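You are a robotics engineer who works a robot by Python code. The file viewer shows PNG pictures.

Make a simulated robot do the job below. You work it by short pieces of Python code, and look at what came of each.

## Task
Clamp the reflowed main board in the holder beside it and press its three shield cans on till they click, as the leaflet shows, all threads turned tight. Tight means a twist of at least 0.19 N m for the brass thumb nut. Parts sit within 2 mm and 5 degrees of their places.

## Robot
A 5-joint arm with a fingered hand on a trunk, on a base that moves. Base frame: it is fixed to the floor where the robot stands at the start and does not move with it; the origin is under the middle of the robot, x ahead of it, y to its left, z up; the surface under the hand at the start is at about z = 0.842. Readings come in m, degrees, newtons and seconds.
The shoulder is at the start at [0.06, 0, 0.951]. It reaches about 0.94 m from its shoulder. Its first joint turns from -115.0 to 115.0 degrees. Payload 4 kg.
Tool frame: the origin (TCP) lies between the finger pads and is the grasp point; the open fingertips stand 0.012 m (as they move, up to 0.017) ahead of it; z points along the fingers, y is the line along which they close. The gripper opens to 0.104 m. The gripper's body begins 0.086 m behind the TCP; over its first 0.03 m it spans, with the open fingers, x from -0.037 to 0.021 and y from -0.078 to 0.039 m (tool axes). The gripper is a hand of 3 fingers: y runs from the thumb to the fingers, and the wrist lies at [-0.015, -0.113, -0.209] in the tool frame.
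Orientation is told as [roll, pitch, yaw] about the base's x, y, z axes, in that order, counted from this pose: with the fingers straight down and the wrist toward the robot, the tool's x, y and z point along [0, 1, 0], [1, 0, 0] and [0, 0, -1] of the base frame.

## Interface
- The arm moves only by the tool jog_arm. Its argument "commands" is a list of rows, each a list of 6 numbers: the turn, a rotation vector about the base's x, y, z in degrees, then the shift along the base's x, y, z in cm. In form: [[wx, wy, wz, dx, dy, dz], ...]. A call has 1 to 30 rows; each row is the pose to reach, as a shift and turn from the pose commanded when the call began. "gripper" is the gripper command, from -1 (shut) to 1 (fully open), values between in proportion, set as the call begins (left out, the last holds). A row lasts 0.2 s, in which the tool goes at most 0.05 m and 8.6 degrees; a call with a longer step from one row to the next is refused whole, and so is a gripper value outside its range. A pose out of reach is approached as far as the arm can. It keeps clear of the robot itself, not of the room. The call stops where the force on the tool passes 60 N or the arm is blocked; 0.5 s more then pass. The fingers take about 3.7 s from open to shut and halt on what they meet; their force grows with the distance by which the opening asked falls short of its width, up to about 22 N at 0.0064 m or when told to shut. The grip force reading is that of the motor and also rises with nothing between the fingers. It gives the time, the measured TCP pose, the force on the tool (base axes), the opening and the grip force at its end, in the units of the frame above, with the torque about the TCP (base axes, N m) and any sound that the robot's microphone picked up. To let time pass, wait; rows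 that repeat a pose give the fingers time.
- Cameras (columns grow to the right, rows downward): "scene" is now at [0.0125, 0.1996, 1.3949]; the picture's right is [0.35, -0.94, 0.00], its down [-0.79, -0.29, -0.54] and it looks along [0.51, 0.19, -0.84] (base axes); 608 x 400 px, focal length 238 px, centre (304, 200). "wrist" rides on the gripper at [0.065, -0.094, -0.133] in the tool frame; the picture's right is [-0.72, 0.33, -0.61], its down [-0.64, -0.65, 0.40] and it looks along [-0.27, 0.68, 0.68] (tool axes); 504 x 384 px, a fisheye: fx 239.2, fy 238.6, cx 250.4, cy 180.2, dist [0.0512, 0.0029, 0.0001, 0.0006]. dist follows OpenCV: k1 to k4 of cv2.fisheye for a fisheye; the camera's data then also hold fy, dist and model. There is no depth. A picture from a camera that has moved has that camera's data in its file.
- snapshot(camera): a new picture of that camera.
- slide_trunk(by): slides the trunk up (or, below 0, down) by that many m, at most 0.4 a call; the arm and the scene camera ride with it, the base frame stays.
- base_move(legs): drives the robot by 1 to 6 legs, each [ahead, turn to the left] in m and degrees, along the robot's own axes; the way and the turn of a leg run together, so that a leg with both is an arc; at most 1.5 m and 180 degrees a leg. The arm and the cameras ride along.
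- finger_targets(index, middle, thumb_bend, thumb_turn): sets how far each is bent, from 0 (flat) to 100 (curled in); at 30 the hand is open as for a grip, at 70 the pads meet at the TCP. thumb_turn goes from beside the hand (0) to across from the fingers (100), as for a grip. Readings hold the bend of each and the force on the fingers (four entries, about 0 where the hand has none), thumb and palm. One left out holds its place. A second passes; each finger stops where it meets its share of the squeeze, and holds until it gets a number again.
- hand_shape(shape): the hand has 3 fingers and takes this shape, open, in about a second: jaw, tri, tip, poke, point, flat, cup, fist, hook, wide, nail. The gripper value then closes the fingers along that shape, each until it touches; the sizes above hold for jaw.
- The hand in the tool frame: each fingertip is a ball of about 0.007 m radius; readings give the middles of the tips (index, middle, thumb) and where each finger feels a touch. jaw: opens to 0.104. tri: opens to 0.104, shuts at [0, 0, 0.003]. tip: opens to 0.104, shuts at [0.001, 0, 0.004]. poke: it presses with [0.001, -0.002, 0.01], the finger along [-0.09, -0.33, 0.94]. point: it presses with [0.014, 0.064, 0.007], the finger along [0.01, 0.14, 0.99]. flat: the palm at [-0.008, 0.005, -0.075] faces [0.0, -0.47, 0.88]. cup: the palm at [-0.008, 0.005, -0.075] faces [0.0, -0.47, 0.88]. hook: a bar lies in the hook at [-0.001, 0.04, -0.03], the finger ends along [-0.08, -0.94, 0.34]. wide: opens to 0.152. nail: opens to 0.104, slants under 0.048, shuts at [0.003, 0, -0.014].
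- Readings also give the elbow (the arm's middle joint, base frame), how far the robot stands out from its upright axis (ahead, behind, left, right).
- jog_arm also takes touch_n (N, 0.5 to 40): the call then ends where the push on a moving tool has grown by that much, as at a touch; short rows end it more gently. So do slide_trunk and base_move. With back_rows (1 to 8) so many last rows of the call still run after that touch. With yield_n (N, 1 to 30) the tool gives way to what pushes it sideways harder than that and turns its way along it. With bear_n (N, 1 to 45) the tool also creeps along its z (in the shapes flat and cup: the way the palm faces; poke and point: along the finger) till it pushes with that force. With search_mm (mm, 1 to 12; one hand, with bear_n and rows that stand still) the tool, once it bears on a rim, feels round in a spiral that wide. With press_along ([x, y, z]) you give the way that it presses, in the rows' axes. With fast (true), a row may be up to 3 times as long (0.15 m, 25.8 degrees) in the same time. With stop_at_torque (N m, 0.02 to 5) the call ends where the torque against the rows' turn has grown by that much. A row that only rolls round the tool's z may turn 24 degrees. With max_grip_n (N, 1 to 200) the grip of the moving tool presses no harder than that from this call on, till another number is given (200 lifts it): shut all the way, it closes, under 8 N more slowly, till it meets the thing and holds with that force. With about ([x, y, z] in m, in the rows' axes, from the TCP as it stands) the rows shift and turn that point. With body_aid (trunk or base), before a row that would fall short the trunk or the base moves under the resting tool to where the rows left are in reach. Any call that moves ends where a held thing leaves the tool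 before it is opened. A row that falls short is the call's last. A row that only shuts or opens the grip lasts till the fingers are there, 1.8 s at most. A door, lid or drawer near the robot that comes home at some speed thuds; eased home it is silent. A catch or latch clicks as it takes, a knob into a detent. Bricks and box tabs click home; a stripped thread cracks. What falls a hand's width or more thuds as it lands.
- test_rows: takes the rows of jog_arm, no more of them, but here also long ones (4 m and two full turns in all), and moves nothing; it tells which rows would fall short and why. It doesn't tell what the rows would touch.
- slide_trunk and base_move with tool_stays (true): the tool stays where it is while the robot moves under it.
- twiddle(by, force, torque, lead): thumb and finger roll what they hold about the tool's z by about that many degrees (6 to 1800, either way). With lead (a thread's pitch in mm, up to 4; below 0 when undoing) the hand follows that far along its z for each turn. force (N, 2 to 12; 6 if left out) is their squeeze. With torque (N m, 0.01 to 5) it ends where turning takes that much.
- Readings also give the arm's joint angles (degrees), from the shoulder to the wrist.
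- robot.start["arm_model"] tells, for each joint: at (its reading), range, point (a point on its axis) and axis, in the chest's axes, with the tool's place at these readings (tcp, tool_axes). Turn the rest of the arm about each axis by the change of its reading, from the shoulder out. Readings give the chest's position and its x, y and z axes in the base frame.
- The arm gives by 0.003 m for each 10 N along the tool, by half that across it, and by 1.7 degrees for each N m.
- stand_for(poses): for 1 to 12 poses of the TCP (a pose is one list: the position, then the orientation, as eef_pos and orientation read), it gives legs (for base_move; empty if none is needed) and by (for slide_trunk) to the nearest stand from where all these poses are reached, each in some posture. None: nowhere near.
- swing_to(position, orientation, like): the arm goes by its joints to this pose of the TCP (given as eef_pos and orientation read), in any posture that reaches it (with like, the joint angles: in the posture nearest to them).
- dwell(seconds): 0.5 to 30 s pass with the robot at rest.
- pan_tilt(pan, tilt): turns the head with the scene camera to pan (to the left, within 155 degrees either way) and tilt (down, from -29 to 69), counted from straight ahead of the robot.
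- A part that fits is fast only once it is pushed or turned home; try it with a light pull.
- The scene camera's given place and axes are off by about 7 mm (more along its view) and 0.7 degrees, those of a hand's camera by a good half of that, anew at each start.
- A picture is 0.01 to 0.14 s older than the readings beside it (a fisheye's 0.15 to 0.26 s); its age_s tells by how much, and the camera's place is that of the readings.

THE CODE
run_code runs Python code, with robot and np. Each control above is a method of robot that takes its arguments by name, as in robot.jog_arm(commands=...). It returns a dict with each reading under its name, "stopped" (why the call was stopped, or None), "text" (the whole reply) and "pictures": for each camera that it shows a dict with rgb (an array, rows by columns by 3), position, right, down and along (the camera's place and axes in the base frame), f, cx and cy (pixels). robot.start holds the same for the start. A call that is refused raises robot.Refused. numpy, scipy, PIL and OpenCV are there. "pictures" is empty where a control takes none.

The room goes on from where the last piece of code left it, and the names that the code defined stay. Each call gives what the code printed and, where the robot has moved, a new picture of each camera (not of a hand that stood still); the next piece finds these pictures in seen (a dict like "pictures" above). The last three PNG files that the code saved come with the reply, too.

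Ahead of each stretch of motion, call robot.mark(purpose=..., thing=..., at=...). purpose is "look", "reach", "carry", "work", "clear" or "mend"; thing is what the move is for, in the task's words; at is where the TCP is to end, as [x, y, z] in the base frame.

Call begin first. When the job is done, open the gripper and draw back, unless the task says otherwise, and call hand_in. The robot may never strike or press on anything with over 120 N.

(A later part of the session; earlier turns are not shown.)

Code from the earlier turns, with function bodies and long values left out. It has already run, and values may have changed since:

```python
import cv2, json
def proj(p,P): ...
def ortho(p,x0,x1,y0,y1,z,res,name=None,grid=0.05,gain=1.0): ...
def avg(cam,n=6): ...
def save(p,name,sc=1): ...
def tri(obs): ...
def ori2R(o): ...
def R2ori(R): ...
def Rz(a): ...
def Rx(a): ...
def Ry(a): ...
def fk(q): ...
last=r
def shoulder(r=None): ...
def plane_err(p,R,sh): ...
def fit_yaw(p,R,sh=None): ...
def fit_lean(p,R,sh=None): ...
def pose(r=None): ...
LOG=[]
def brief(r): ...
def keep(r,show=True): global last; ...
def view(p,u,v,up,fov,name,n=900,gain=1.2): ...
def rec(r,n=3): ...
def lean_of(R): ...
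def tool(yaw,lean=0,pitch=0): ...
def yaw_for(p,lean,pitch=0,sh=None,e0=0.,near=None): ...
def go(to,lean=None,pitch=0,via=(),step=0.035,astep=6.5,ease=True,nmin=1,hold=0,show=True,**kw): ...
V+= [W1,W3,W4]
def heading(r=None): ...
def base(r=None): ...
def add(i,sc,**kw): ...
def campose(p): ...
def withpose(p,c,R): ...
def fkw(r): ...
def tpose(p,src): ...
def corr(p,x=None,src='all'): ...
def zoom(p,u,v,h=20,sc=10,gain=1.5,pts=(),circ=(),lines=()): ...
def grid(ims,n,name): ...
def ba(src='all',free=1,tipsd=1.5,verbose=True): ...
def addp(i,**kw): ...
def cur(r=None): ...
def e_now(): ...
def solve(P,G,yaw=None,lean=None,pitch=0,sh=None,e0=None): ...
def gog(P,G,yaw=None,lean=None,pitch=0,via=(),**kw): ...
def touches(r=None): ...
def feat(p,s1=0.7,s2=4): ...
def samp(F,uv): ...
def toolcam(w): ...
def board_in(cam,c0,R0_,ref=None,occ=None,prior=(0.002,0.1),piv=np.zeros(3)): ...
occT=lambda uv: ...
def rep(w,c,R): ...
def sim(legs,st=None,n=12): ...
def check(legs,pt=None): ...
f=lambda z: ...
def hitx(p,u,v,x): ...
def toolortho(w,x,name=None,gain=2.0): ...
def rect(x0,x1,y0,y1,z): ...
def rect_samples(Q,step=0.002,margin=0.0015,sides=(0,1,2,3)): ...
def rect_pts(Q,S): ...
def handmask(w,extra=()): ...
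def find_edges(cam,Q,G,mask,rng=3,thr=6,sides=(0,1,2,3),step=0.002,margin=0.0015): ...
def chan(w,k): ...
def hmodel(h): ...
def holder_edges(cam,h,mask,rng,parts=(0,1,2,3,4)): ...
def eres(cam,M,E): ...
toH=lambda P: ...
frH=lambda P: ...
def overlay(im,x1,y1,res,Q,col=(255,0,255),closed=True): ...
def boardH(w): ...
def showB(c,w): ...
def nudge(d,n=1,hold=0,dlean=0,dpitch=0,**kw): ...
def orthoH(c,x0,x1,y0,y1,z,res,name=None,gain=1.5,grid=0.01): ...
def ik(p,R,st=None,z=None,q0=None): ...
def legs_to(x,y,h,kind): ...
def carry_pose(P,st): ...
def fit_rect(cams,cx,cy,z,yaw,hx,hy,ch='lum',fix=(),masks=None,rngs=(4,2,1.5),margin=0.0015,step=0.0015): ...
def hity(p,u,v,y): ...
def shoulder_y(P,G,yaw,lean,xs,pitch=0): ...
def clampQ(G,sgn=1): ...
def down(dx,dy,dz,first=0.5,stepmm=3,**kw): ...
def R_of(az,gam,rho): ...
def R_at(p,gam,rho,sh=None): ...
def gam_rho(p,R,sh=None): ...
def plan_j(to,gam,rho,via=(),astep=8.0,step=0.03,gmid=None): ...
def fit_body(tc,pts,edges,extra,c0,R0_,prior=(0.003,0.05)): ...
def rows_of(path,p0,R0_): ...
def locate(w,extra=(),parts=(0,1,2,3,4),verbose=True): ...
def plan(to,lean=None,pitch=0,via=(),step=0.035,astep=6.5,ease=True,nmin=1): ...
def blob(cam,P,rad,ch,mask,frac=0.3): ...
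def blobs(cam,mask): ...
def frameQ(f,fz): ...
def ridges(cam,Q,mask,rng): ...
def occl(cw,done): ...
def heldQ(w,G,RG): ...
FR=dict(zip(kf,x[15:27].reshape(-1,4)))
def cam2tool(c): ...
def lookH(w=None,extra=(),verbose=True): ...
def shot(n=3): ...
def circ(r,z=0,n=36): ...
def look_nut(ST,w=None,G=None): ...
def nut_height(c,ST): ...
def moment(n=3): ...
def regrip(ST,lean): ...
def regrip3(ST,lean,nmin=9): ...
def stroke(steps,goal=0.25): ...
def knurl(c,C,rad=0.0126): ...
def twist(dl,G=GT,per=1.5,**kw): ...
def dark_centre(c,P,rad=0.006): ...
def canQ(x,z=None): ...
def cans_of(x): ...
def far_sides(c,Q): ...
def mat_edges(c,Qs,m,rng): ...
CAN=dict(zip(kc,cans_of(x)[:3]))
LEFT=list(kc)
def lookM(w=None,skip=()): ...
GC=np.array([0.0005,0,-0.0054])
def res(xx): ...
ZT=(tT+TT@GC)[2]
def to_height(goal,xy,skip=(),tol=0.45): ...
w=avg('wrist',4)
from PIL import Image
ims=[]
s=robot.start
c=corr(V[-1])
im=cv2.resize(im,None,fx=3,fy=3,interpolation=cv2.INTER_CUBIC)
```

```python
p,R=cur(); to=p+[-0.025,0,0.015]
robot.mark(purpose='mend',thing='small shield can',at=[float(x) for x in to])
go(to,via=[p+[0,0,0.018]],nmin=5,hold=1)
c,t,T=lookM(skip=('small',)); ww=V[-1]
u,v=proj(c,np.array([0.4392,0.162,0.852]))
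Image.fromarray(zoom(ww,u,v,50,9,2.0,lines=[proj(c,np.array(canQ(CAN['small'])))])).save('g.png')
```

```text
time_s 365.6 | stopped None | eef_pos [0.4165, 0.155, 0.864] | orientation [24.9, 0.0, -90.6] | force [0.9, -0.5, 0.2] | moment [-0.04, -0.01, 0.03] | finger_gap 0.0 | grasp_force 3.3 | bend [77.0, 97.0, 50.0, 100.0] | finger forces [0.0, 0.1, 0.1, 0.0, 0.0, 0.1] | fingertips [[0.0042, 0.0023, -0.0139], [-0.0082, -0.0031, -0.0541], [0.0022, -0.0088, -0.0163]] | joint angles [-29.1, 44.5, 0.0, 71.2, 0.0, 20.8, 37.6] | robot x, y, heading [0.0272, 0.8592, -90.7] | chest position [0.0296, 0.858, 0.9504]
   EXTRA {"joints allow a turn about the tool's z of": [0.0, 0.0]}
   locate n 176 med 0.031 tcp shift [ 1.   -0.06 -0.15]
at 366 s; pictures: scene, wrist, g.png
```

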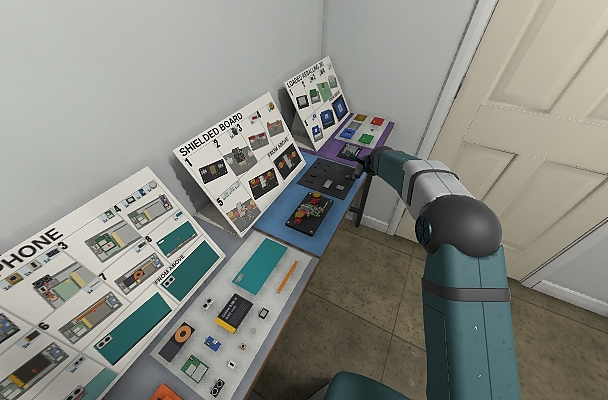

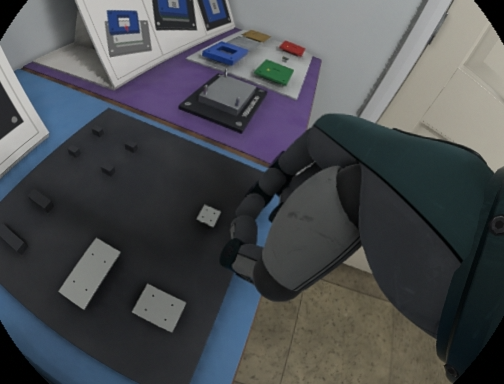

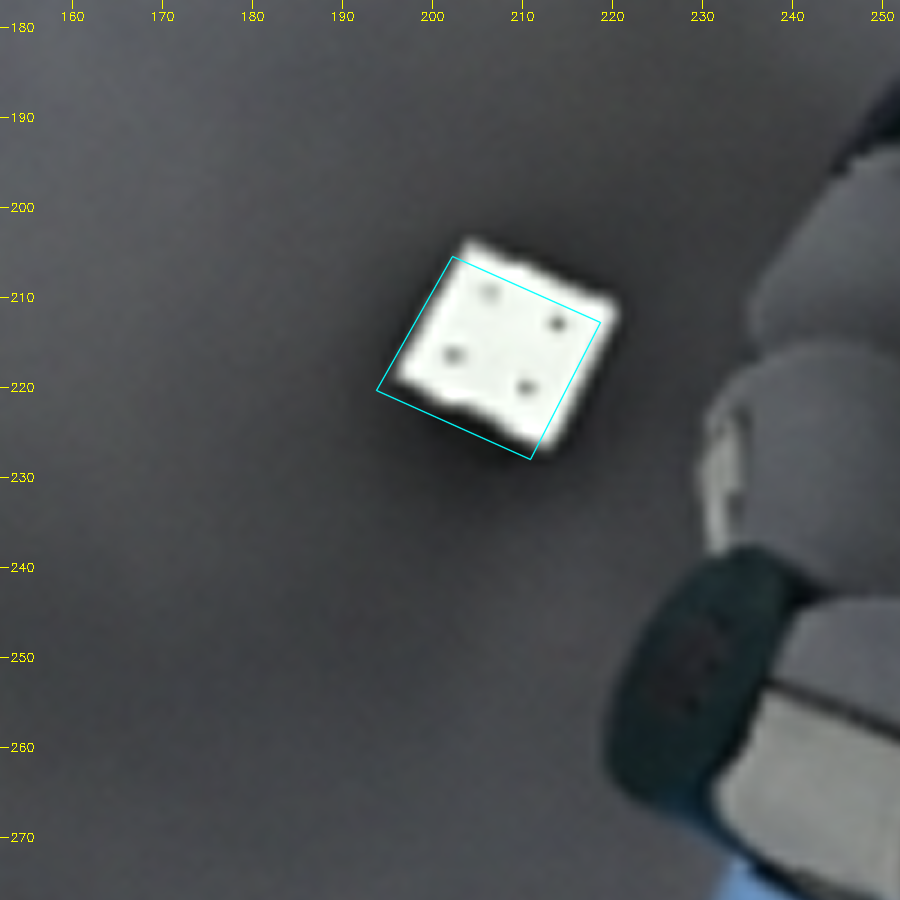

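```python
cs={}
for i in range(63,70):
    cs[i]=lookM(V[i],skip=('small',))
for S in ([63,64,65,66,67],[65,66,67],[63,66],[66,69],[65,66,67,69],[63,69]):
    print(S); 
    try: fit_rect([cs[i][0] for i in S],0.439,0.1559,0.8573,1.15,0.0066,0.0071)
    except Exception as e: print(e)
for i in (63,65,66,67,69):
    print(i); fit_rect([cs[i][0]],0.439,0.1559,0.8573,1.15,0.0066,0.0071,fix=(2,))
for k in('mid','big'):
    x=CAN[k]
    for i in (63,64,65,66,67,68,69):
        print(k,i,end=' '); fit_rect([cs[i][0]],x[0],x[1],x[2],1.15,x[4],x[5],fix=(2,))
ims=[]
for i in (63,64,65,66,67,69):
    c=cs[i][0]; u,v=proj(c,CAN['small'][:3]); ims.append(zoom(V[i],u,v,28,8,1.8,lines=[proj(c,canQ(CAN['small']))]))
grid(ims,3,'g.png')
```

```text
locate n 39 med 0.047 tcp shift [ 1.    0.13 -0.23]
   locate n 174 med 0.04 tcp shift [ 0.09 -0.12  0.16]
   locate n 159 med 0.049 tcp shift [-0.44 -0.74  0.47]
   locate n 162 med 0.048 tcp shift [-0.62 -0.9  -1.03]
   locate n 163 med 0.046 tcp shift [ 0.02 -0.13 -0.16]
   locate n 163 med 0.049 tcp shift [ 0.17 -0.3   0.63]
   locate n 176 med 0.031 tcp shift [ 1.   -0.06 -0.15]
[63, 64, 65, 66, 67]
rect [0.4391 0.159  0.8621] yaw 1.29 size [12.7215 13.9666] n 72 med 0.1
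[65, 66, 67]
rect [0.4391 0.159  0.8621] yaw 1.29 size [12.7215 13.9666] n 72 med 0.1
[63, 66]
rect [0.4395 0.1559 0.8573] yaw 1.15 size [12.8826 14.1798] n 8 med 0.0
[66, 69]
rect [0.4394 0.1499 0.8498] yaw 0.99 size [14.0242 14.3731] n 71 med 0.11
[65, 66, 67, 69]
rect [0.4393 0.1506 0.8504] yaw 1.35 size [13.9468 14.2799] n 122 med 0.1
[63, 69]
rect [0.4382 0.1545 0.858 ] yaw 1.18 size [13.3198 14.2736] n 44 med 0.05
63
rect [0.439  0.1559 0.8573] yaw 1.15 size [13.2 14.2] n 6 med 0.0
65
rect [0.4374 0.1069 0.8573] yaw -1.58 size [ 13.3194 112.3261] n 29 med 0.06
66
rect [0.439  0.1559 0.8573] yaw 1.15 size [13.2 14.2] n 6 med 0.0
67
rect [0.4393 0.151  0.8573] yaw 2.03 size [13.0705  4.9353] n 25 med 0.07
69
rect [0.4383 0.1541 0.8573] yaw 1.23 size [13.3788 14.3434] n 44 med 0.05
mid 63 rect [0.4377 0.2256 0.8573] yaw 1.15 size [25.5594 19.5389] n 6 med 0.0
mid 64 rect [0.4377 0.2256 0.8573] yaw 0.98 size [25.6505 19.4731] n 66 med 0.01
mid 65 rect [0.4377 0.2256 0.8573] yaw 0.96 size [25.576  19.5453] n 54 med 0.09
mid 66 rect [0.4377 0.2256 0.8573] yaw 1.26 size [25.5781 19.5461] n 55 med 0.08
mid 67 rect [0.4377 0.2256 0.8573] yaw 1.11 size [25.6003 19.5456] n 55 med 0.09
mid 68 rect [0.4377 0.2256 0.8573] yaw 1.12 size [25.6056 19.549 ] n 55 med 0.09
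mid 69 rect [0.4377 0.2256 0.8573] yaw 1.05 size [25.6342 19.5133] n 66 med 0.09
big 63 rect [0.4854 0.2285 0.8573] yaw 1.15 size [20.1733 41.9891] n 6 med 0.0
big 64 rect [0.4854 0.2285 0.8573] yaw 1.18 size [20.164  42.0375] n 88 med 0.01
big 65 rect [0.4854 0.2284 0.8573] yaw 1.21 size [20.1455 41.943 ] n 88 med 0.01
big 66 rect [0.4854 0.2284 0.8573] yaw 1.12 size [20.1088 41.9908] n 88 med 0.02
big 67 rect [0.4854 0.2284 0.8573] yaw 1.15 size [20.1628 41.926 ] n 88 med 0.01
big 68 rect [0.4854 0.2285 0.8573] yaw 1.15 size [20.1367 41.9869] n 88 med 0.09
big 69 rect [0.4854 0.2284 0.8573] yaw 1.10 size [20.2475 42.0179] n 90 med 0.08
at 366 s; pictures: g.png
```

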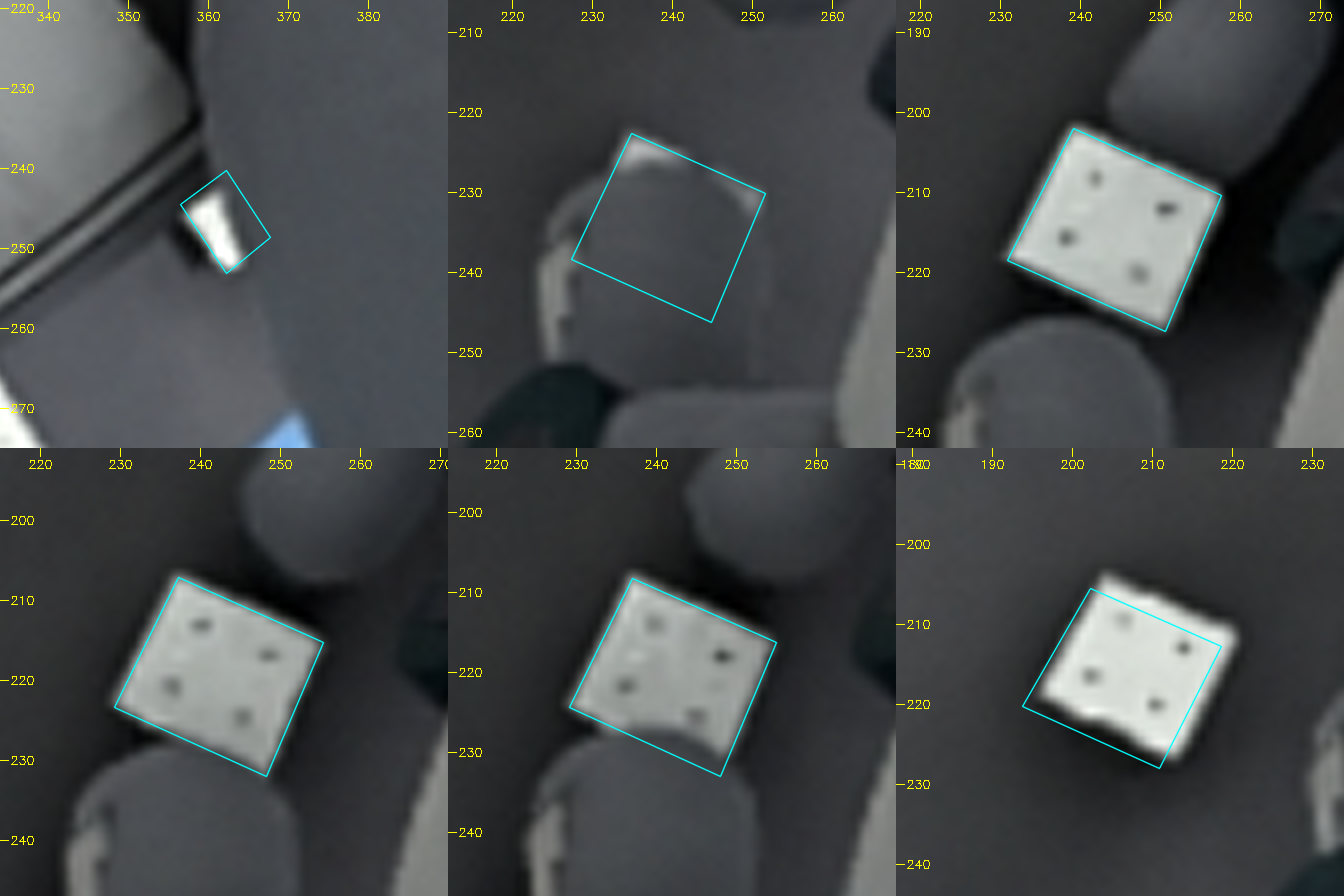

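```python
for r in LOG:
    if r.get('shape')=='nail' and r.get('touch') and any(t is not None for t in r['touch']):
        p,R=cur(r)
        print(r['time_s'],'lean %.0f'%lean_of(R)[2],'gap',r['finger_gap'],'ff',r['finger forces'],[ (j,np.round((np.array(t)-c)*1e3,1).tolist(),np.round(np.array(c)*1e3,1).tolist()) for j,(t,c) in enumerate(zip(r['touch'],r['fingertips'])) if t is not None])
seen_=set()
for r in LOG:
    if r.get('shape')=='nail':
        k=round(r['finger_gap']*1e3)
        if k not in seen_: seen_.add(k); print(k,r['bend'],r['fingertips'])
print(tool(-89,25))
for r in LOG[-9:]: print(r['time_s'],r['stopped'],r['eef_pos'],r['force'],r['finger forces'],r.get('touch'))
```

```text
33.5 lean -28 gap 0.058 ff [0.0, 0.0, 0.0, 0.0, 0.5, 0.0] [(2, [5.7, 0.4, 9.0], [0.2, -36.6, -6.9])]
35.4 lean -28 gap 0.0395 ff [5.4, 0.0, 0.0, 0.0, 5.5, 0.1] [(0, [1.8, -3.9, 8.0], [1.2, 26.3, -14.4]), (2, [3.2, 5.1, 6.0], [1.3, -27.9, -13.5])]
36.8 lean -28 gap 0.0395 ff [5.2, 0.0, 0.0, 0.0, 5.4, 0.1] [(0, [2.2, -3.5, 8.0], [1.2, 26.3, -14.4]), (2, [3.8, 4.7, 6.1], [1.3, -27.9, -13.5])]
39.9 lean -28 gap 0.0394 ff [5.3, 0.0, 0.0, 0.0, 5.4, 0.0] [(0, [2.3, -3.6, 8.6], [1.2, 26.3, -14.4]), (2, [4.9, 4.6, 7.5], [1.7, -28.2, -14.7])]
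46.9 lean -28 gap 0.0394 ff [5.9, 0.1, 0.0, 0.0, 6.0, 0.0] [(0, [2.7, -4.5, 5.8], [0.5, 27.4, -12.3]), (2, [3.6, 5.2, 7.0], [1.4, -28.5, -15.0])]
48.1 lean -28 gap 0.0394 ff [5.8, 0.0, 0.0, 0.0, 6.0, 0.1] [(0, [2.3, -4.5, 6.6], [0.5, 27.4, -12.3]), (2, [3.7, 5.2, 6.8], [1.4, -28.5, -15.0])]
51.0 lean -28 gap 0.0394 ff [7.1, 0.1, 0.0, 0.0, 13.6, 0.0] [(0, [2.6, -3.9, 7.8], [0.5, 26.2, -13.9]), (2, [0.0, -6.7, 5.6], [1.6, -28.1, -15.7])]
52.7 lean -26 gap 0.0394 ff [7.1, 0.0, 0.0, 0.0, 7.3, 0.0] [(0, [2.6, -3.3, 8.3], [0.5, 26.2, -13.9]), (2, [3.4, 5.7, 8.1], [1.7, -27.9, -14.9])]
53.2 lean -26 gap 0.0394 ff [7.0, 0.1, 0.0, 0.0, 7.2, 0.0] [(0, [2.9, -4.1, 8.2], [0.5, 26.2, -13.9]), (2, [3.6, 5.2, 7.8], [1.7, -27.9, -14.9])]
56.5 lean -26 gap 0.04 ff [5.2, 0.1, 0.1, 0.0, 5.3, 0.0] [(0, [0.7, -4.0, 6.8], [1.9, 26.9, -12.9]), (2, [1.4, 5.6, 9.2], [0.8, -28.5, -15.5])]
58.4 lean -27 gap 0.0399 ff [5.0, 0.1, 0.0, 0.1, 5.2, 0.0] [(0, [-0.7, -4.6, 6.1], [1.9, 26.9, -12.9]), (2, [1.0, 5.6, 8.7], [0.8, -28.5, -15.5])]
59.5 lean -27 gap 0.0399 ff [5.1, 0.0, 0.1, 0.0, 6.7, 0.1] [(0, [-0.1, -4.5, 6.9], [1.9, 26.9, -12.9]), (2, [0.7, 5.7, 8.1], [0.8, -28.5, -15.5])]
60.5 lean -27 gap 0.0399 ff [5.6, 0.1, 0.0, 0.0, 7.4, 0.0] [(0, [1.4, -3.1, 7.0], [1.9, 26.9, -12.9]), (2, [1.6, 6.0, 7.8], [1.4, -28.1, -14.0])]
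61.0 lean -27 gap 0.0394 ff [5.1, 0.0, 0.1, 0.0, 6.8, 0.0] [(0, [0.4, -3.4, 7.0], [1.9, 26.9, -12.9]), (2, [1.5, 5.4, 7.4], [1.4, -28.1, -14.0])]
61.9 lean -27 gap 0.042 ff [0.6, 0.0, 0.0, 0.1, 2.2, 0.1] [(0, [1.8, -1.8, 8.0], [2.0, 27.5, -13.9]), (2, [-8.3, -21.5, -1.0], [0.8, -30.1, -15.4])]
360.9 lean 25 gap 0.0191 ff [0.4, 0.0, 0.1, 0.1, 0.5, 0.0] [(0, [-6.2, 2.7, 4.6], [3.6, 17.2, -13.0]), (2, [-4.4, -1.7, 8.4], [2.0, -18.5, -15.1])]
98 [31.0, 90.0, 30.0, 97.0] [[0.0001, 0.058, 0.0017], [-0.0089, -0.004, -0.0432], [-0.0002, -0.0587, 0.0018]]
53 [57.0, 93.0, 38.0, 100.0] [[0.0007, 0.0316, -0.0111], [-0.0089, -0.0041, -0.0467], [-0.0002, -0.0338, -0.0113]]
52 [57.0, 93.0, 38.0, 100.0] [[0.0003, 0.0327, -0.0107], [-0.0089, -0.0041, -0.0467], [0.0004, -0.0339, -0.0117]]
58 [52.0, 93.0, 38.0, 100.0] [[0.0001, 0.0357, -0.0075], [-0.0089, -0.0041, -0.0467], [0.0002, -0.0366, -0.0069]]
40 [66.0, 98.0, 43.0, 100.0] [[0.0012, 0.0263, -0.0144], [-0.0093, -0.0036, -0.0538], [0.0013, -0.0279, -0.0135]]
39 [65.0, 100.0, 43.0, 100.0] [[0.0012, 0.0263, -0.0144], [-0.0087, -0.0018, -0.0584], [0.0017, -0.0282, -0.0147]]
44 [61.0, 95.0, 40.0, 100.0] [[0.0003, 0.0308, -0.014], [-0.0092, -0.0041, -0.0507], [0.0004, -0.0318, -0.0136]]
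42 [63.0, 100.0, 41.0, 100.0] [[0.002, 0.0275, -0.0139], [-0.0095, -0.0029, -0.0576], [0.0008, -0.0301, -0.0154]]
43 [62.0, 94.0, 40.0, 100.0] [[0.0013, 0.0288, -0.0139], [-0.0091, -0.0036, -0.0491], [0.0013, -0.0294, -0.0152]]
93 [31.0, 91.0, 33.0, 97.0] [[-0.0004, 0.0582, 0.0018], [-0.0093, -0.0029, -0.0446], [-0.0002, -0.0571, 0.0022]]
92 [31.0, 93.0, 34.0, 97.0] [[-0.0004, 0.0582, 0.0018], [-0.0091, -0.0041, -0.0475], [-0.0005, -0.0587, 0.0018]]
19 [72.0, 93.0, 50.0, 100.0] [[0.0036, 0.0172, -0.013], [-0.0091, -0.0041, -0.0475], [0.0024, -0.0171, -0.0141]]
20 [72.0, 93.0, 50.0, 100.0] [[0.0018, 0.0181, -0.0133], [-0.0091, -0.0041, -0.0475], [0.0021, -0.0176, -0.0149]]
0 [77.0, 95.0, 50.0, 100.0] [[0.0043, 0.0022, -0.0131], [-0.0084, -0.0036, -0.051], [0.0023, -0.0104, -0.0163]]
[[ 0.9062  0.0175  0.4226]
 [ 0.0158 -0.9998  0.0074]
 [ 0.4226  0.     -0.9063]]
349.0 None [0.4996, 0.3304, 0.9224] [-0.3, 0.3, -0.1] [0.0, 0.1, 0.1, 0.0, 0.0, 0.0] None
351.4 None [0.5015, 0.6077, 0.9225] [0.7, 0.0, -0.5] [0.0, 0.0, 0.0, 0.0, 0.0, 0.0] None
356.6 None [0.4434, 0.1545, 0.8627] [-0.7, -0.5, 0.0] [0.0, 0.0, 0.0, 0.0, 0.1, 0.0] None
358.0 None [0.4433, 0.1546, 0.8627] [0.0, -0.1, 0.0] [0.1, 0.0, 0.1, 0.1, 0.0, 0.1] None
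360.9 stopped in row 11: the force on the tool changed by as much as was asked; the commanded pose now lies on the row's line, as far along as the tool got [0.4416, 0.1561, 0.84] [0.2, -0.1, 0.7] [0.4, 0.0, 0.1, 0.1, 0.5, 0.0] [[-0.0026, 0.0199, -0.0084], None, [-0.0024, -0.0202, -0.0067]]
361.6 None [0.442, 0.1579, 0.8482] [0.4, -0.7, 0.8] [0.1, 0.0, 0.1, 0.0, 0.1, 0.0] None
362.0 None [0.4407, 0.1553, 0.8478] [0.3, -0.4, -0.1] [0.0, 0.0, 0.0, 0.0, 0.1, 0.0] None
364.1 None [0.4406, 0.1554, 0.8478] [0.2, 0.6, 0.2] [0.0, 0.0, 0.1, 0.1, 0.0, 0.1] None
365.6 None [0.4165, 0.155, 0.864] [0.9, -0.5, 0.2] [0.0, 0.1, 0.1, 0.0, 0.0, 0.1] None
at 366 s; pictures: none, as the robot has not moved
```

```python
ims=[]
for i in (57,62,33,44):
    try:
        c,t,T=lookH(V[i]); print(toH(c['position']))
        ims.append(orthoH(c,-0.045,0.045,-0.04,0.04,0.0021,0.00013,gain=1.8))
    except Exception as e: print(i,e)
grid(ims,2,'g.png')
Image.fromarray(cv2.resize(np.clip(V[63]['rgb']*1.3,0,255).astype(np.uint8),None,fx=2.5,fy=2.5,interpolation=cv2.INTER_CUBIC)).save('a.png')
Image.fromarray(cv2.resize(np.clip(V[29]['rgb']*1.3,0,255).astype(np.uint8),None,fx=2.5,fy=2.5,interpolation=cv2.INTER_CUBIC)).save('b.png')
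```

```text
locate n 117 ['sFL', 'sNL', 'sNR'] med 0.051 tcp shift [ 0.66  0.09 -0.21]
[-0.0568  0.1275  0.1677]
   locate n 105 ['sFL', 'sNR'] med 0.05 tcp shift [ 0.46 -0.24 -0.89]
[-0.0471  0.1224  0.1583]
   locate n 299 ['sNL', 'sNR', 'tri'] med 0.049 tcp shift [-0.16  0.52 -0.7 ]
[-0.0568  0.0083  0.1759]
   locate n 284 ['sNL', 'tri'] med 0.049 tcp shift [-0.62  0.12  0.46]
[-0.0483  0.036   0.1669]
at 366 s; pictures: g.png, a.png, b.png
```

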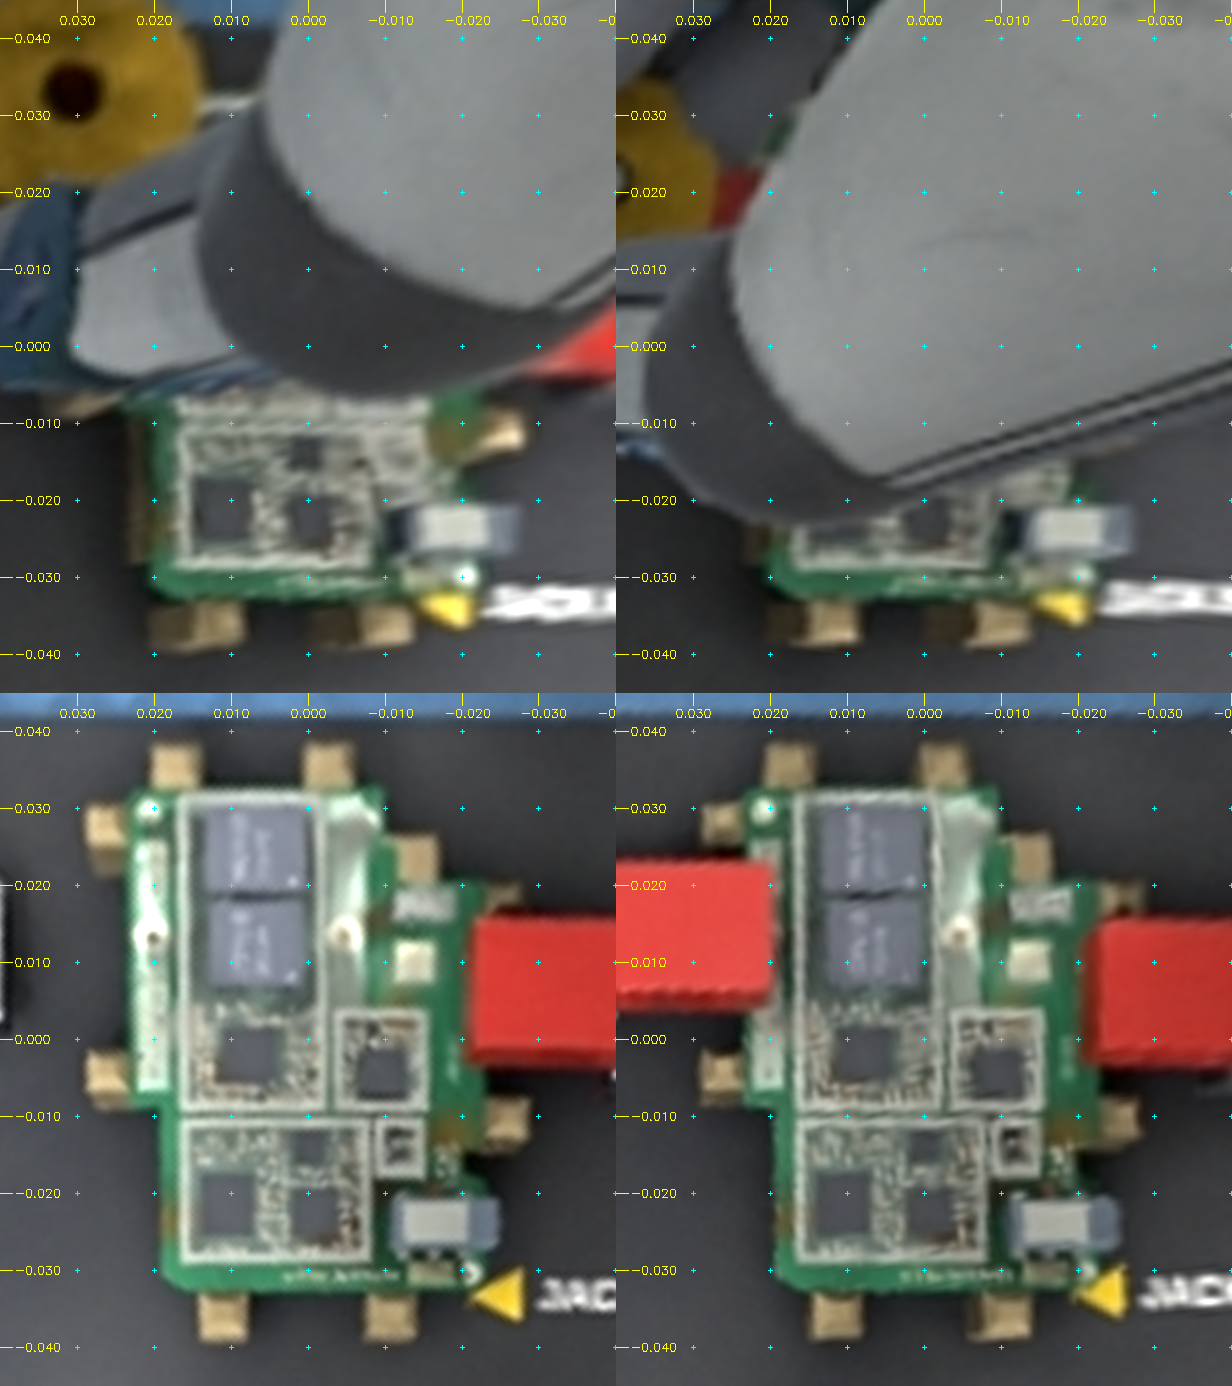

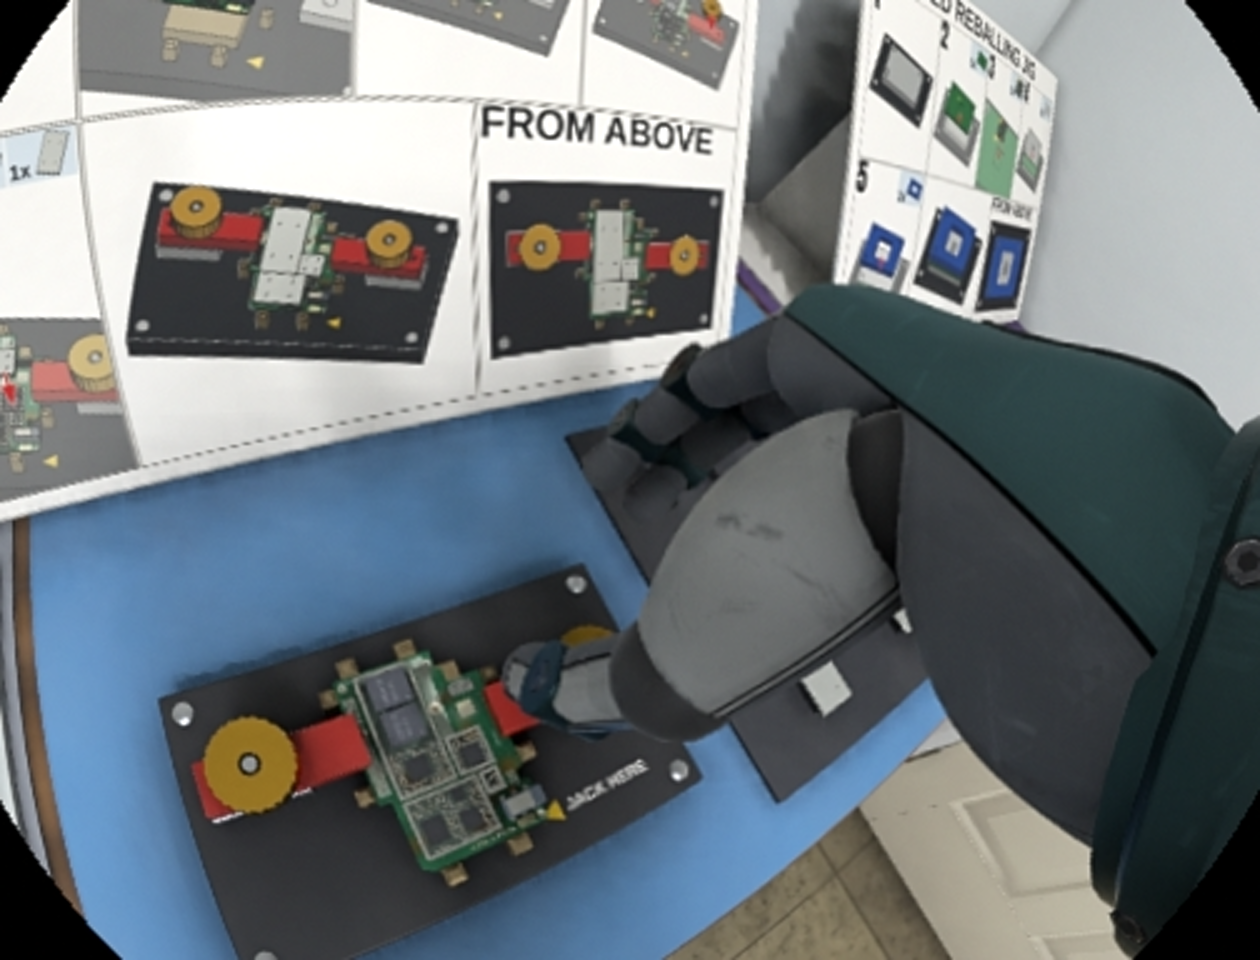

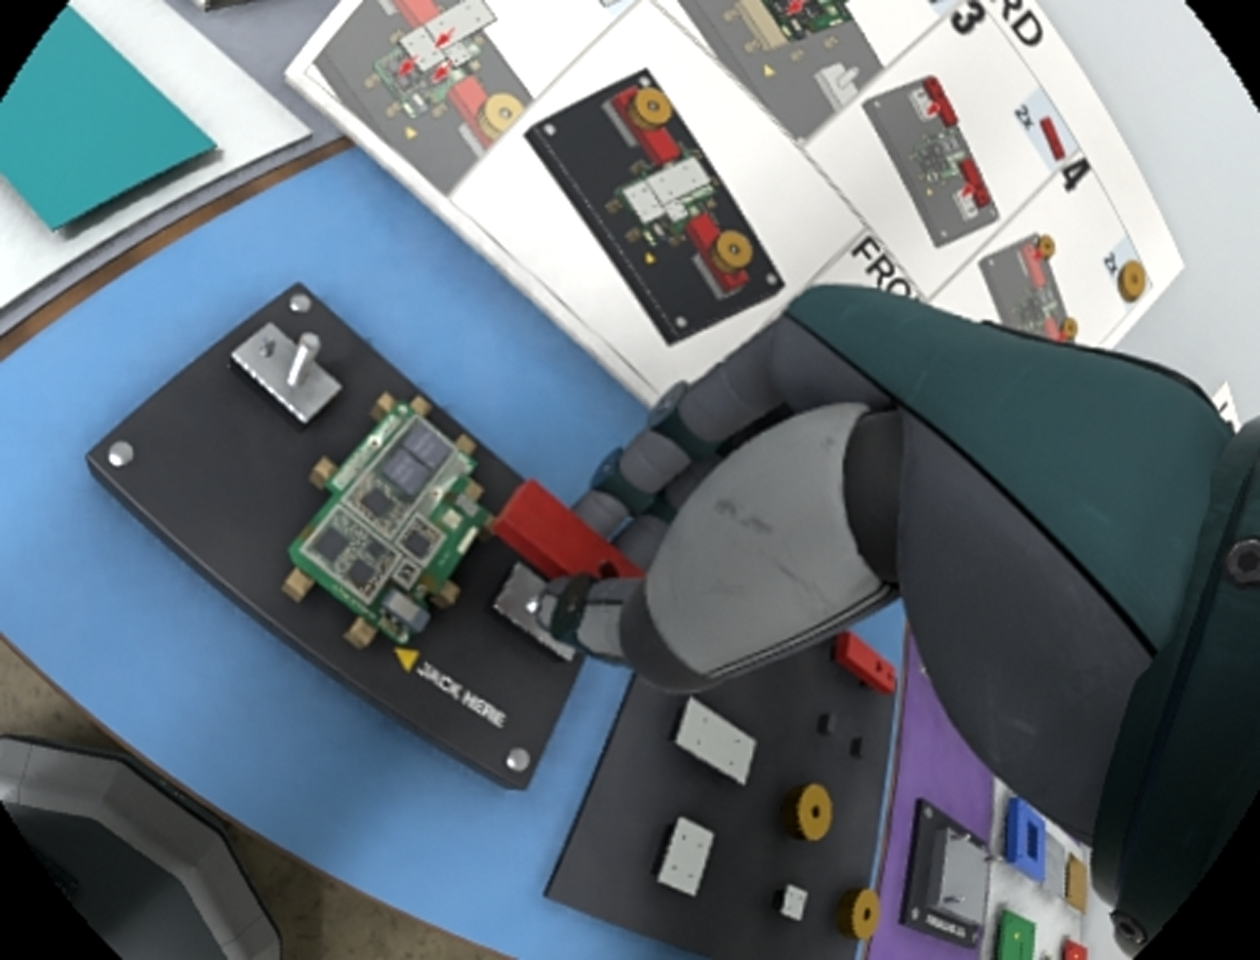

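```python
LEFT.remove('small')
CAN['small'][:2]=[0.4383,0.1541]
xy=np.array([0.4383+0.0018,0.1530])
P=np.r_[xy,ZT+0.0045]
robot.mark(purpose='mend',thing='small shield can',at=[float(x) for x in solve(P,GC,yaw=-88.8)[0]])
gog(np.r_[xy,ZT+0.017],GC,yaw=-88.8,nmin=6,hold=1,gripper=-0.56,max_grip_n=5)
c,t,T=lookM(); print('GC',t+T@GC,'want',P)
u,v=proj(c,CAN['small'][:3]); Image.fromarray(zoom(V[-1],u,v,45,8,1.8,lines=[proj(c,canQ(CAN['small']))])).save('g.png')
```

```text
time_s 367.1 | stopped None | eef_pos [0.4416, 0.1536, 0.8557] | orientation [24.8, 0.2, -89.0] | force [0.2, -0.6, 0.1] | moment [0.01, -0.01, 0.0] | finger_gap 0.0228 | grasp_force 0.1 | bend [72.0, 93.0, 50.0, 100.0] | finger forces [0.0, 0.1, 0.0, 0.1, 0.0, 0.0] | fingertips [[0.0023, 0.0189, -0.0139], [-0.0087, -0.0042, -0.0459], [0.0026, -0.0191, -0.0145]] | joint angles [-30.7, 48.2, 0.0, 65.7, 0.0, 22.8, 37.5] | robot x, y, heading [0.0272, 0.8592, -90.7] | chest position [0.0296, 0.858, 0.9504]
   EXTRA {"joints allow a turn about the tool's z of": [0.0, 0.0]}
   G at [0.4398 0.1533 0.8602] yaw,pitch,lean [-88.98   0.18  24.71]
   locate n 172 med 0.044 tcp shift [-0.72 -0.69  2.06]
GC [0.4391 0.1526 0.8623] want [0.4401 0.153  0.8499]
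at 367 s; pictures: scene, wrist, g.png
```

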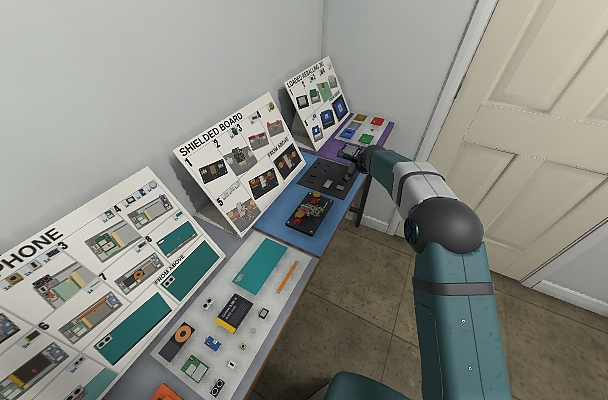

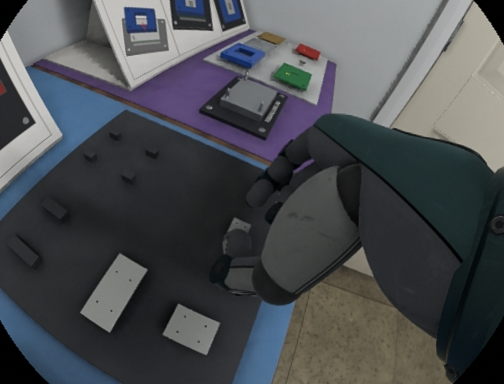

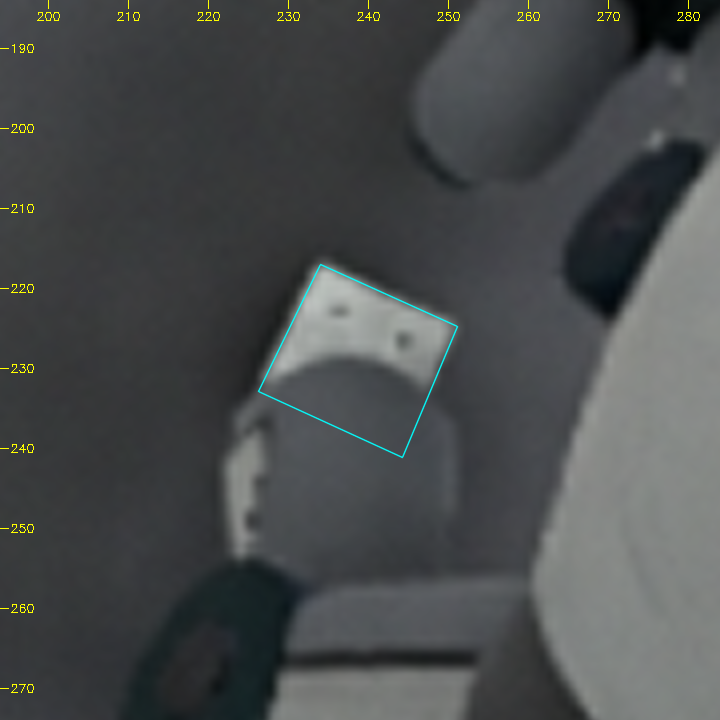

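```python
e=(P-(t+T@GC))*1e3
nudge(e,n=3,hold=1,touch_n=3)
c,t,T=lookM(); print('GC',t+T@GC,'want',P)
u,v=proj(c,CAN['small'][:3]); Image.fromarray(zoom(V[-1],u,v,45,8,1.8,lines=[proj(c,canQ(CAN['small']))])).save('g.png')
```

```text
time_s 368.1 | stopped None | eef_pos [0.4428, 0.1534, 0.844] | orientation [24.8, 0.2, -89.0] | force [-0.1, 0.5, 0.5] | moment [0.02, 0.02, 0.0] | finger_gap 0.0228 | grasp_force 0.0 | bend [72.0, 93.0, 50.0, 100.0] | finger forces [0.0, 0.0, 0.0, 0.0, 0.0, 0.0] | fingertips [[0.0023, 0.0189, -0.0139], [-0.0087, -0.0042, -0.0459], [0.0026, -0.0191, -0.0145]] | joint angles [-30.8, 48.9, 0.0, 66.2, 0.0, 21.5, 37.6] | robot x, y, heading [0.0272, 0.8592, -90.7] | chest position [0.0296, 0.858, 0.9504]
   EXTRA {"joints allow a turn about the tool's z of": [0.0, 0.0]}
   locate n 167 med 0.048 tcp shift [-0.58 -0.77  2.23]
GC [0.4404 0.1527 0.8516] want [0.4401 0.153  0.8499]
at 368 s; pictures: scene, wrist, g.png
```

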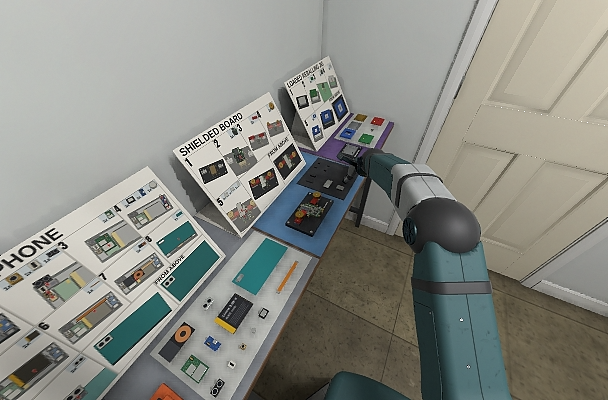

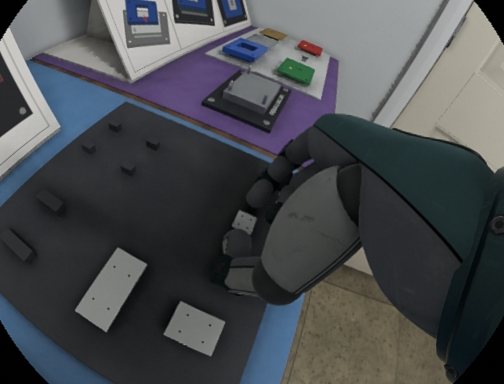

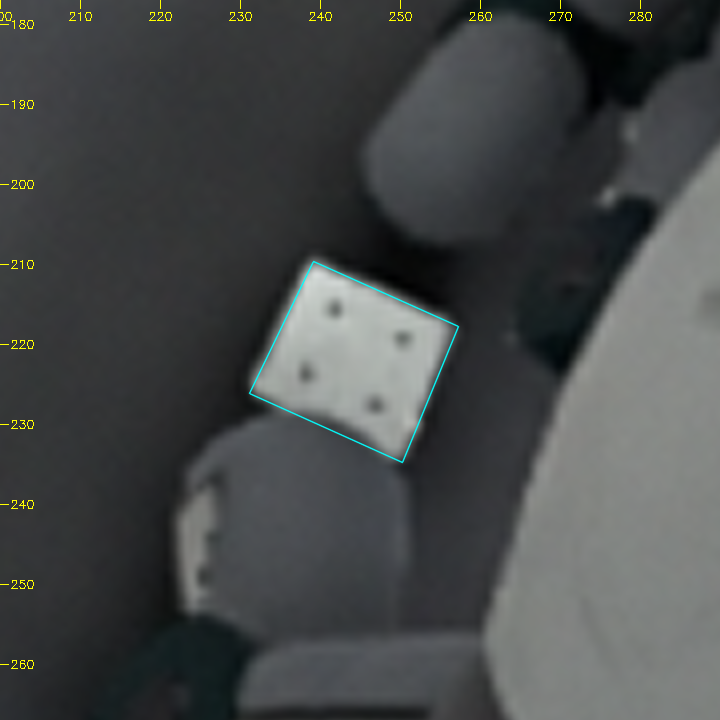

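```python
nudge([0,0.3,-1.8],hold=1)
c,t,T=lookM(); print('GC',t+T@GC,'want',P)
u,v=proj(c,CAN['small'][:3]); Image.fromarray(zoom(V[-1],u,v,45,8,1.8,lines=[proj(c,canQ(CAN['small']))])).save('g.png')
```

```text
time_s 368.7 | stopped None | eef_pos [0.4429, 0.1532, 0.842] | orientation [24.9, 0.2, -89.0] | force [0.3, -0.6, -0.3] | moment [0.01, 0.05, 0.0] | finger_gap 0.0228 | grasp_force 0.0 | bend [72.0, 93.0, 50.0, 100.0] | finger forces [0.0, 0.1, 0.0, 0.1, 0.1, 0.0] | fingertips [[0.0023, 0.0189, -0.0139], [-0.0087, -0.0042, -0.0459], [0.0026, -0.0191, -0.0145]] | joint angles [-30.8, 49.1, 0.0, 66.2, 0.0, 21.3, 37.6] | robot x, y, heading [0.0272, 0.8592, -90.7] | chest position [0.0296, 0.858, 0.9504]
   EXTRA {"joints allow a turn about the tool's z of": [0.0, 0.0]}
   locate n 166 med 0.045 tcp shift [-0.74 -0.68  0.99]
GC [0.4406 0.1526 0.8488] want [0.4401 0.153  0.8499]
at 369 s; pictures: scene, wrist, g.png
```

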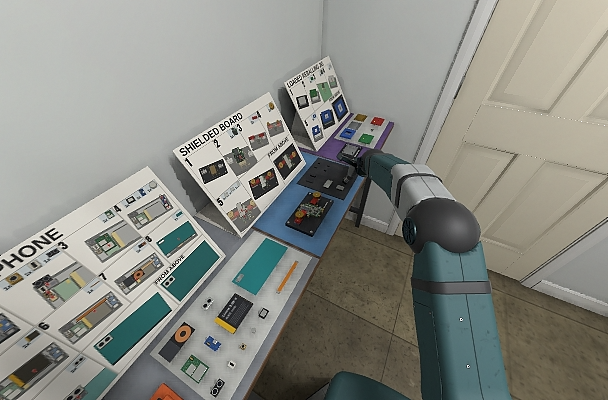

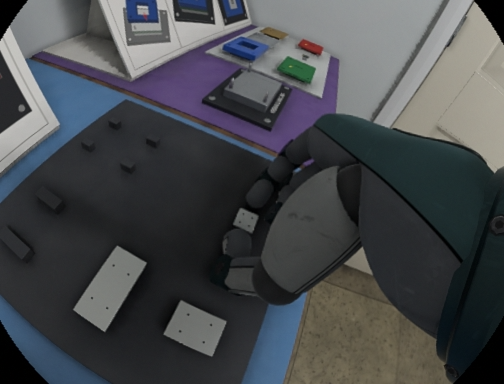

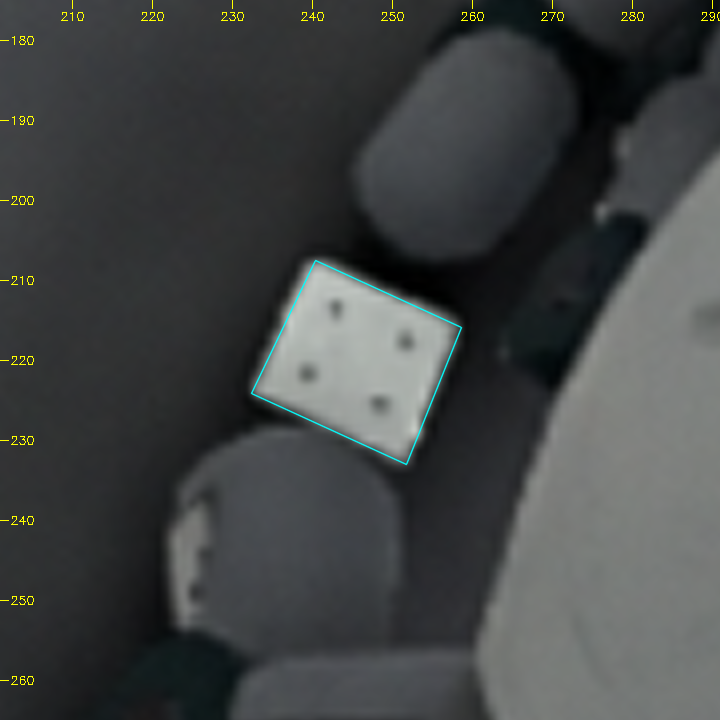

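```python
keep(robot.jog_arm(commands=[[0]*6]*2,gripper=-1,max_grip_n=4)); touches()
c,t,T=lookM(); print('GC',t+T@GC)
u,v=proj(c,CAN['small'][:3]); Image.fromarray(zoom(V[-1],u,v,35,11,1.8,lines=[proj(c,canQ(CAN['small']))])).save('g.png')
```

```text
time_s 370.2 | stopped None | eef_pos [0.4417, 0.1538, 0.8439] | orientation [24.9, 0.1, -89.0] | force [-0.6, 0.1, 2.3] | moment [0.03, 0.02, 0.01] | finger_gap 0.0097 | grasp_force 4.2 | bend [74.0, 97.0, 50.0, 100.0] | finger forces [2.8, 0.1, 0.0, 0.0, 3.6, 0.1] | fingertips [[0.0025, 0.011, -0.0138], [-0.0092, -0.0039, -0.0537], [0.0022, -0.0137, -0.0161]] | joint angles [-30.8, 49.0, 0.0, 66.2, 0.0, 21.3, 37.6] | robot x, y, heading [0.0272, 0.8592, -90.7] | chest position [0.0295, 0.8582, 0.9504]
   EXTRA {'mean force': [-0.17, 0.17, 0.9], 'touch': [[0.002, 0.0062, -0.0109], None, [0.0007, -0.0086, -0.0118]], "joints allow a turn about the tool's z of": [0.0, 0.0]}
   touch world [0.44   0.1473 0.8546] rel. to tip (world axes, mm) [ 0.6762  4.8176 -2.8343]
   touch world [0.4382 0.1621 0.8549] rel. to tip (world axes, mm) [ 0.5338 -5.0837 -4.541 ]
   locate n 165 med 0.048 tcp shift [-0.26 -0.76 -0.12]
GC [0.4406 0.1528 0.8488]
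at 370 s; pictures: scene, wrist, g.png
```

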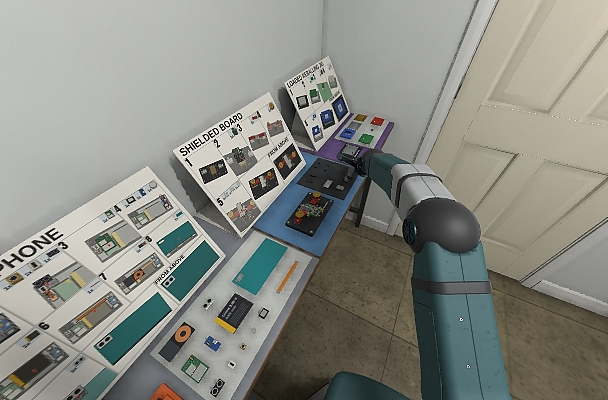

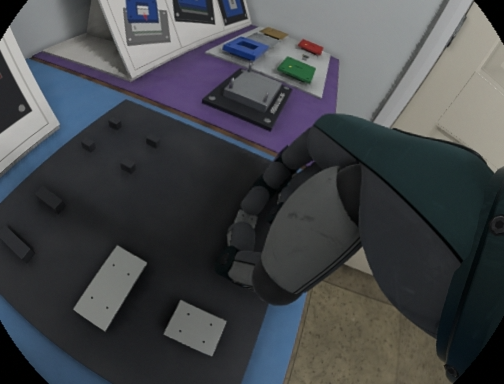

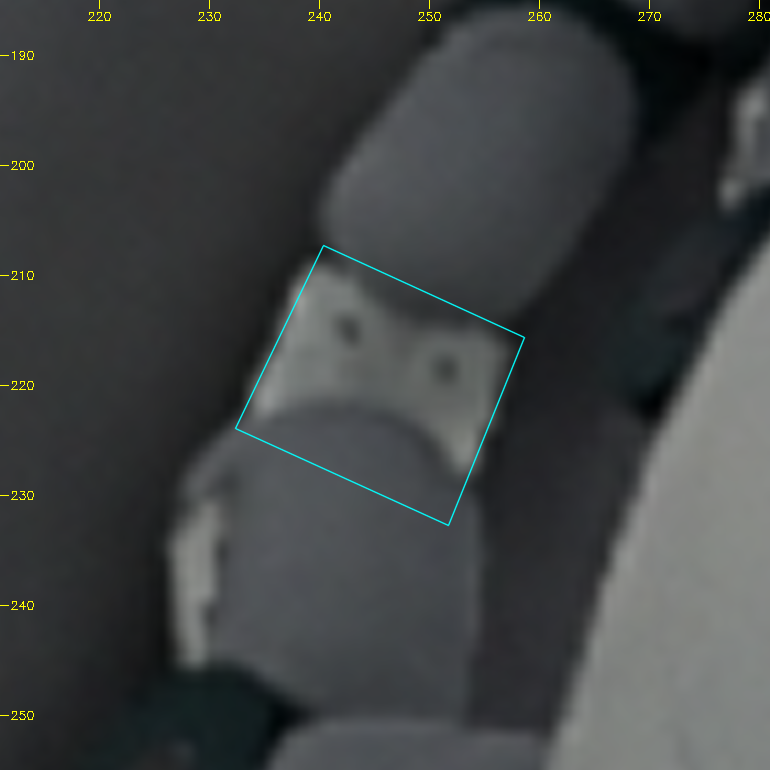

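```python
tgt=frH(np.r_[FR['small'][:2],0.006])
robot.mark(purpose='carry',thing='small shield can',at=[float(x) for x in tgt])
nudge([0,0,24],n=4,hold=1); touches()
c,t,T=lookM(); print('GC',t+T@GC)
grid([zoom(V[-2],246,218,25,12,2.0),zoom(V[-1],246,218,25,12,2.0)],2,'g.png')
```

```text
time_s 371.4 | stopped None | eef_pos [0.4426, 0.1536, 0.8679] | orientation [24.9, 0.2, -89.0] | force [1.4, 0.0, 0.3] | moment [-0.02, 0.01, -0.02] | finger_gap 0.0072 | grasp_force 3.1 | bend [74.0, 98.0, 50.0, 100.0] | finger forces [8.1, 0.0, 0.0, 0.0, 2.5, 0.1] | fingertips [[0.0036, 0.01, -0.0133], [-0.0086, -0.0029, -0.0547], [0.0019, -0.013, -0.0151]] | joint angles [-30.8, 47.5, 0.0, 65.0, 0.0, 24.1, 37.6] | robot x, y, heading [0.0272, 0.8592, -90.7] | chest position [0.0296, 0.8581, 0.9504]
   EXTRA {'touch': [[0.0023, 0.0063, -0.0072], None, [-0.0011, -0.0064, -0.0079]], "joints allow a turn about the tool's z of": [0.0, 0.0]}
   touch world [0.4419 0.1474 0.8748] rel. to tip (world axes, mm) [ 1.3111  3.7405 -6.0729]
   touch world [0.4383 0.1601 0.8741] rel. to tip (world axes, mm) [ 0.4157 -6.5728 -7.8119]
   locate n 174 med 0.047 tcp shift [-0.38 -0.94 -2.47]
GC [0.4405 0.1528 0.87  ]
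at 371 s; pictures: scene, wrist, g.png
```

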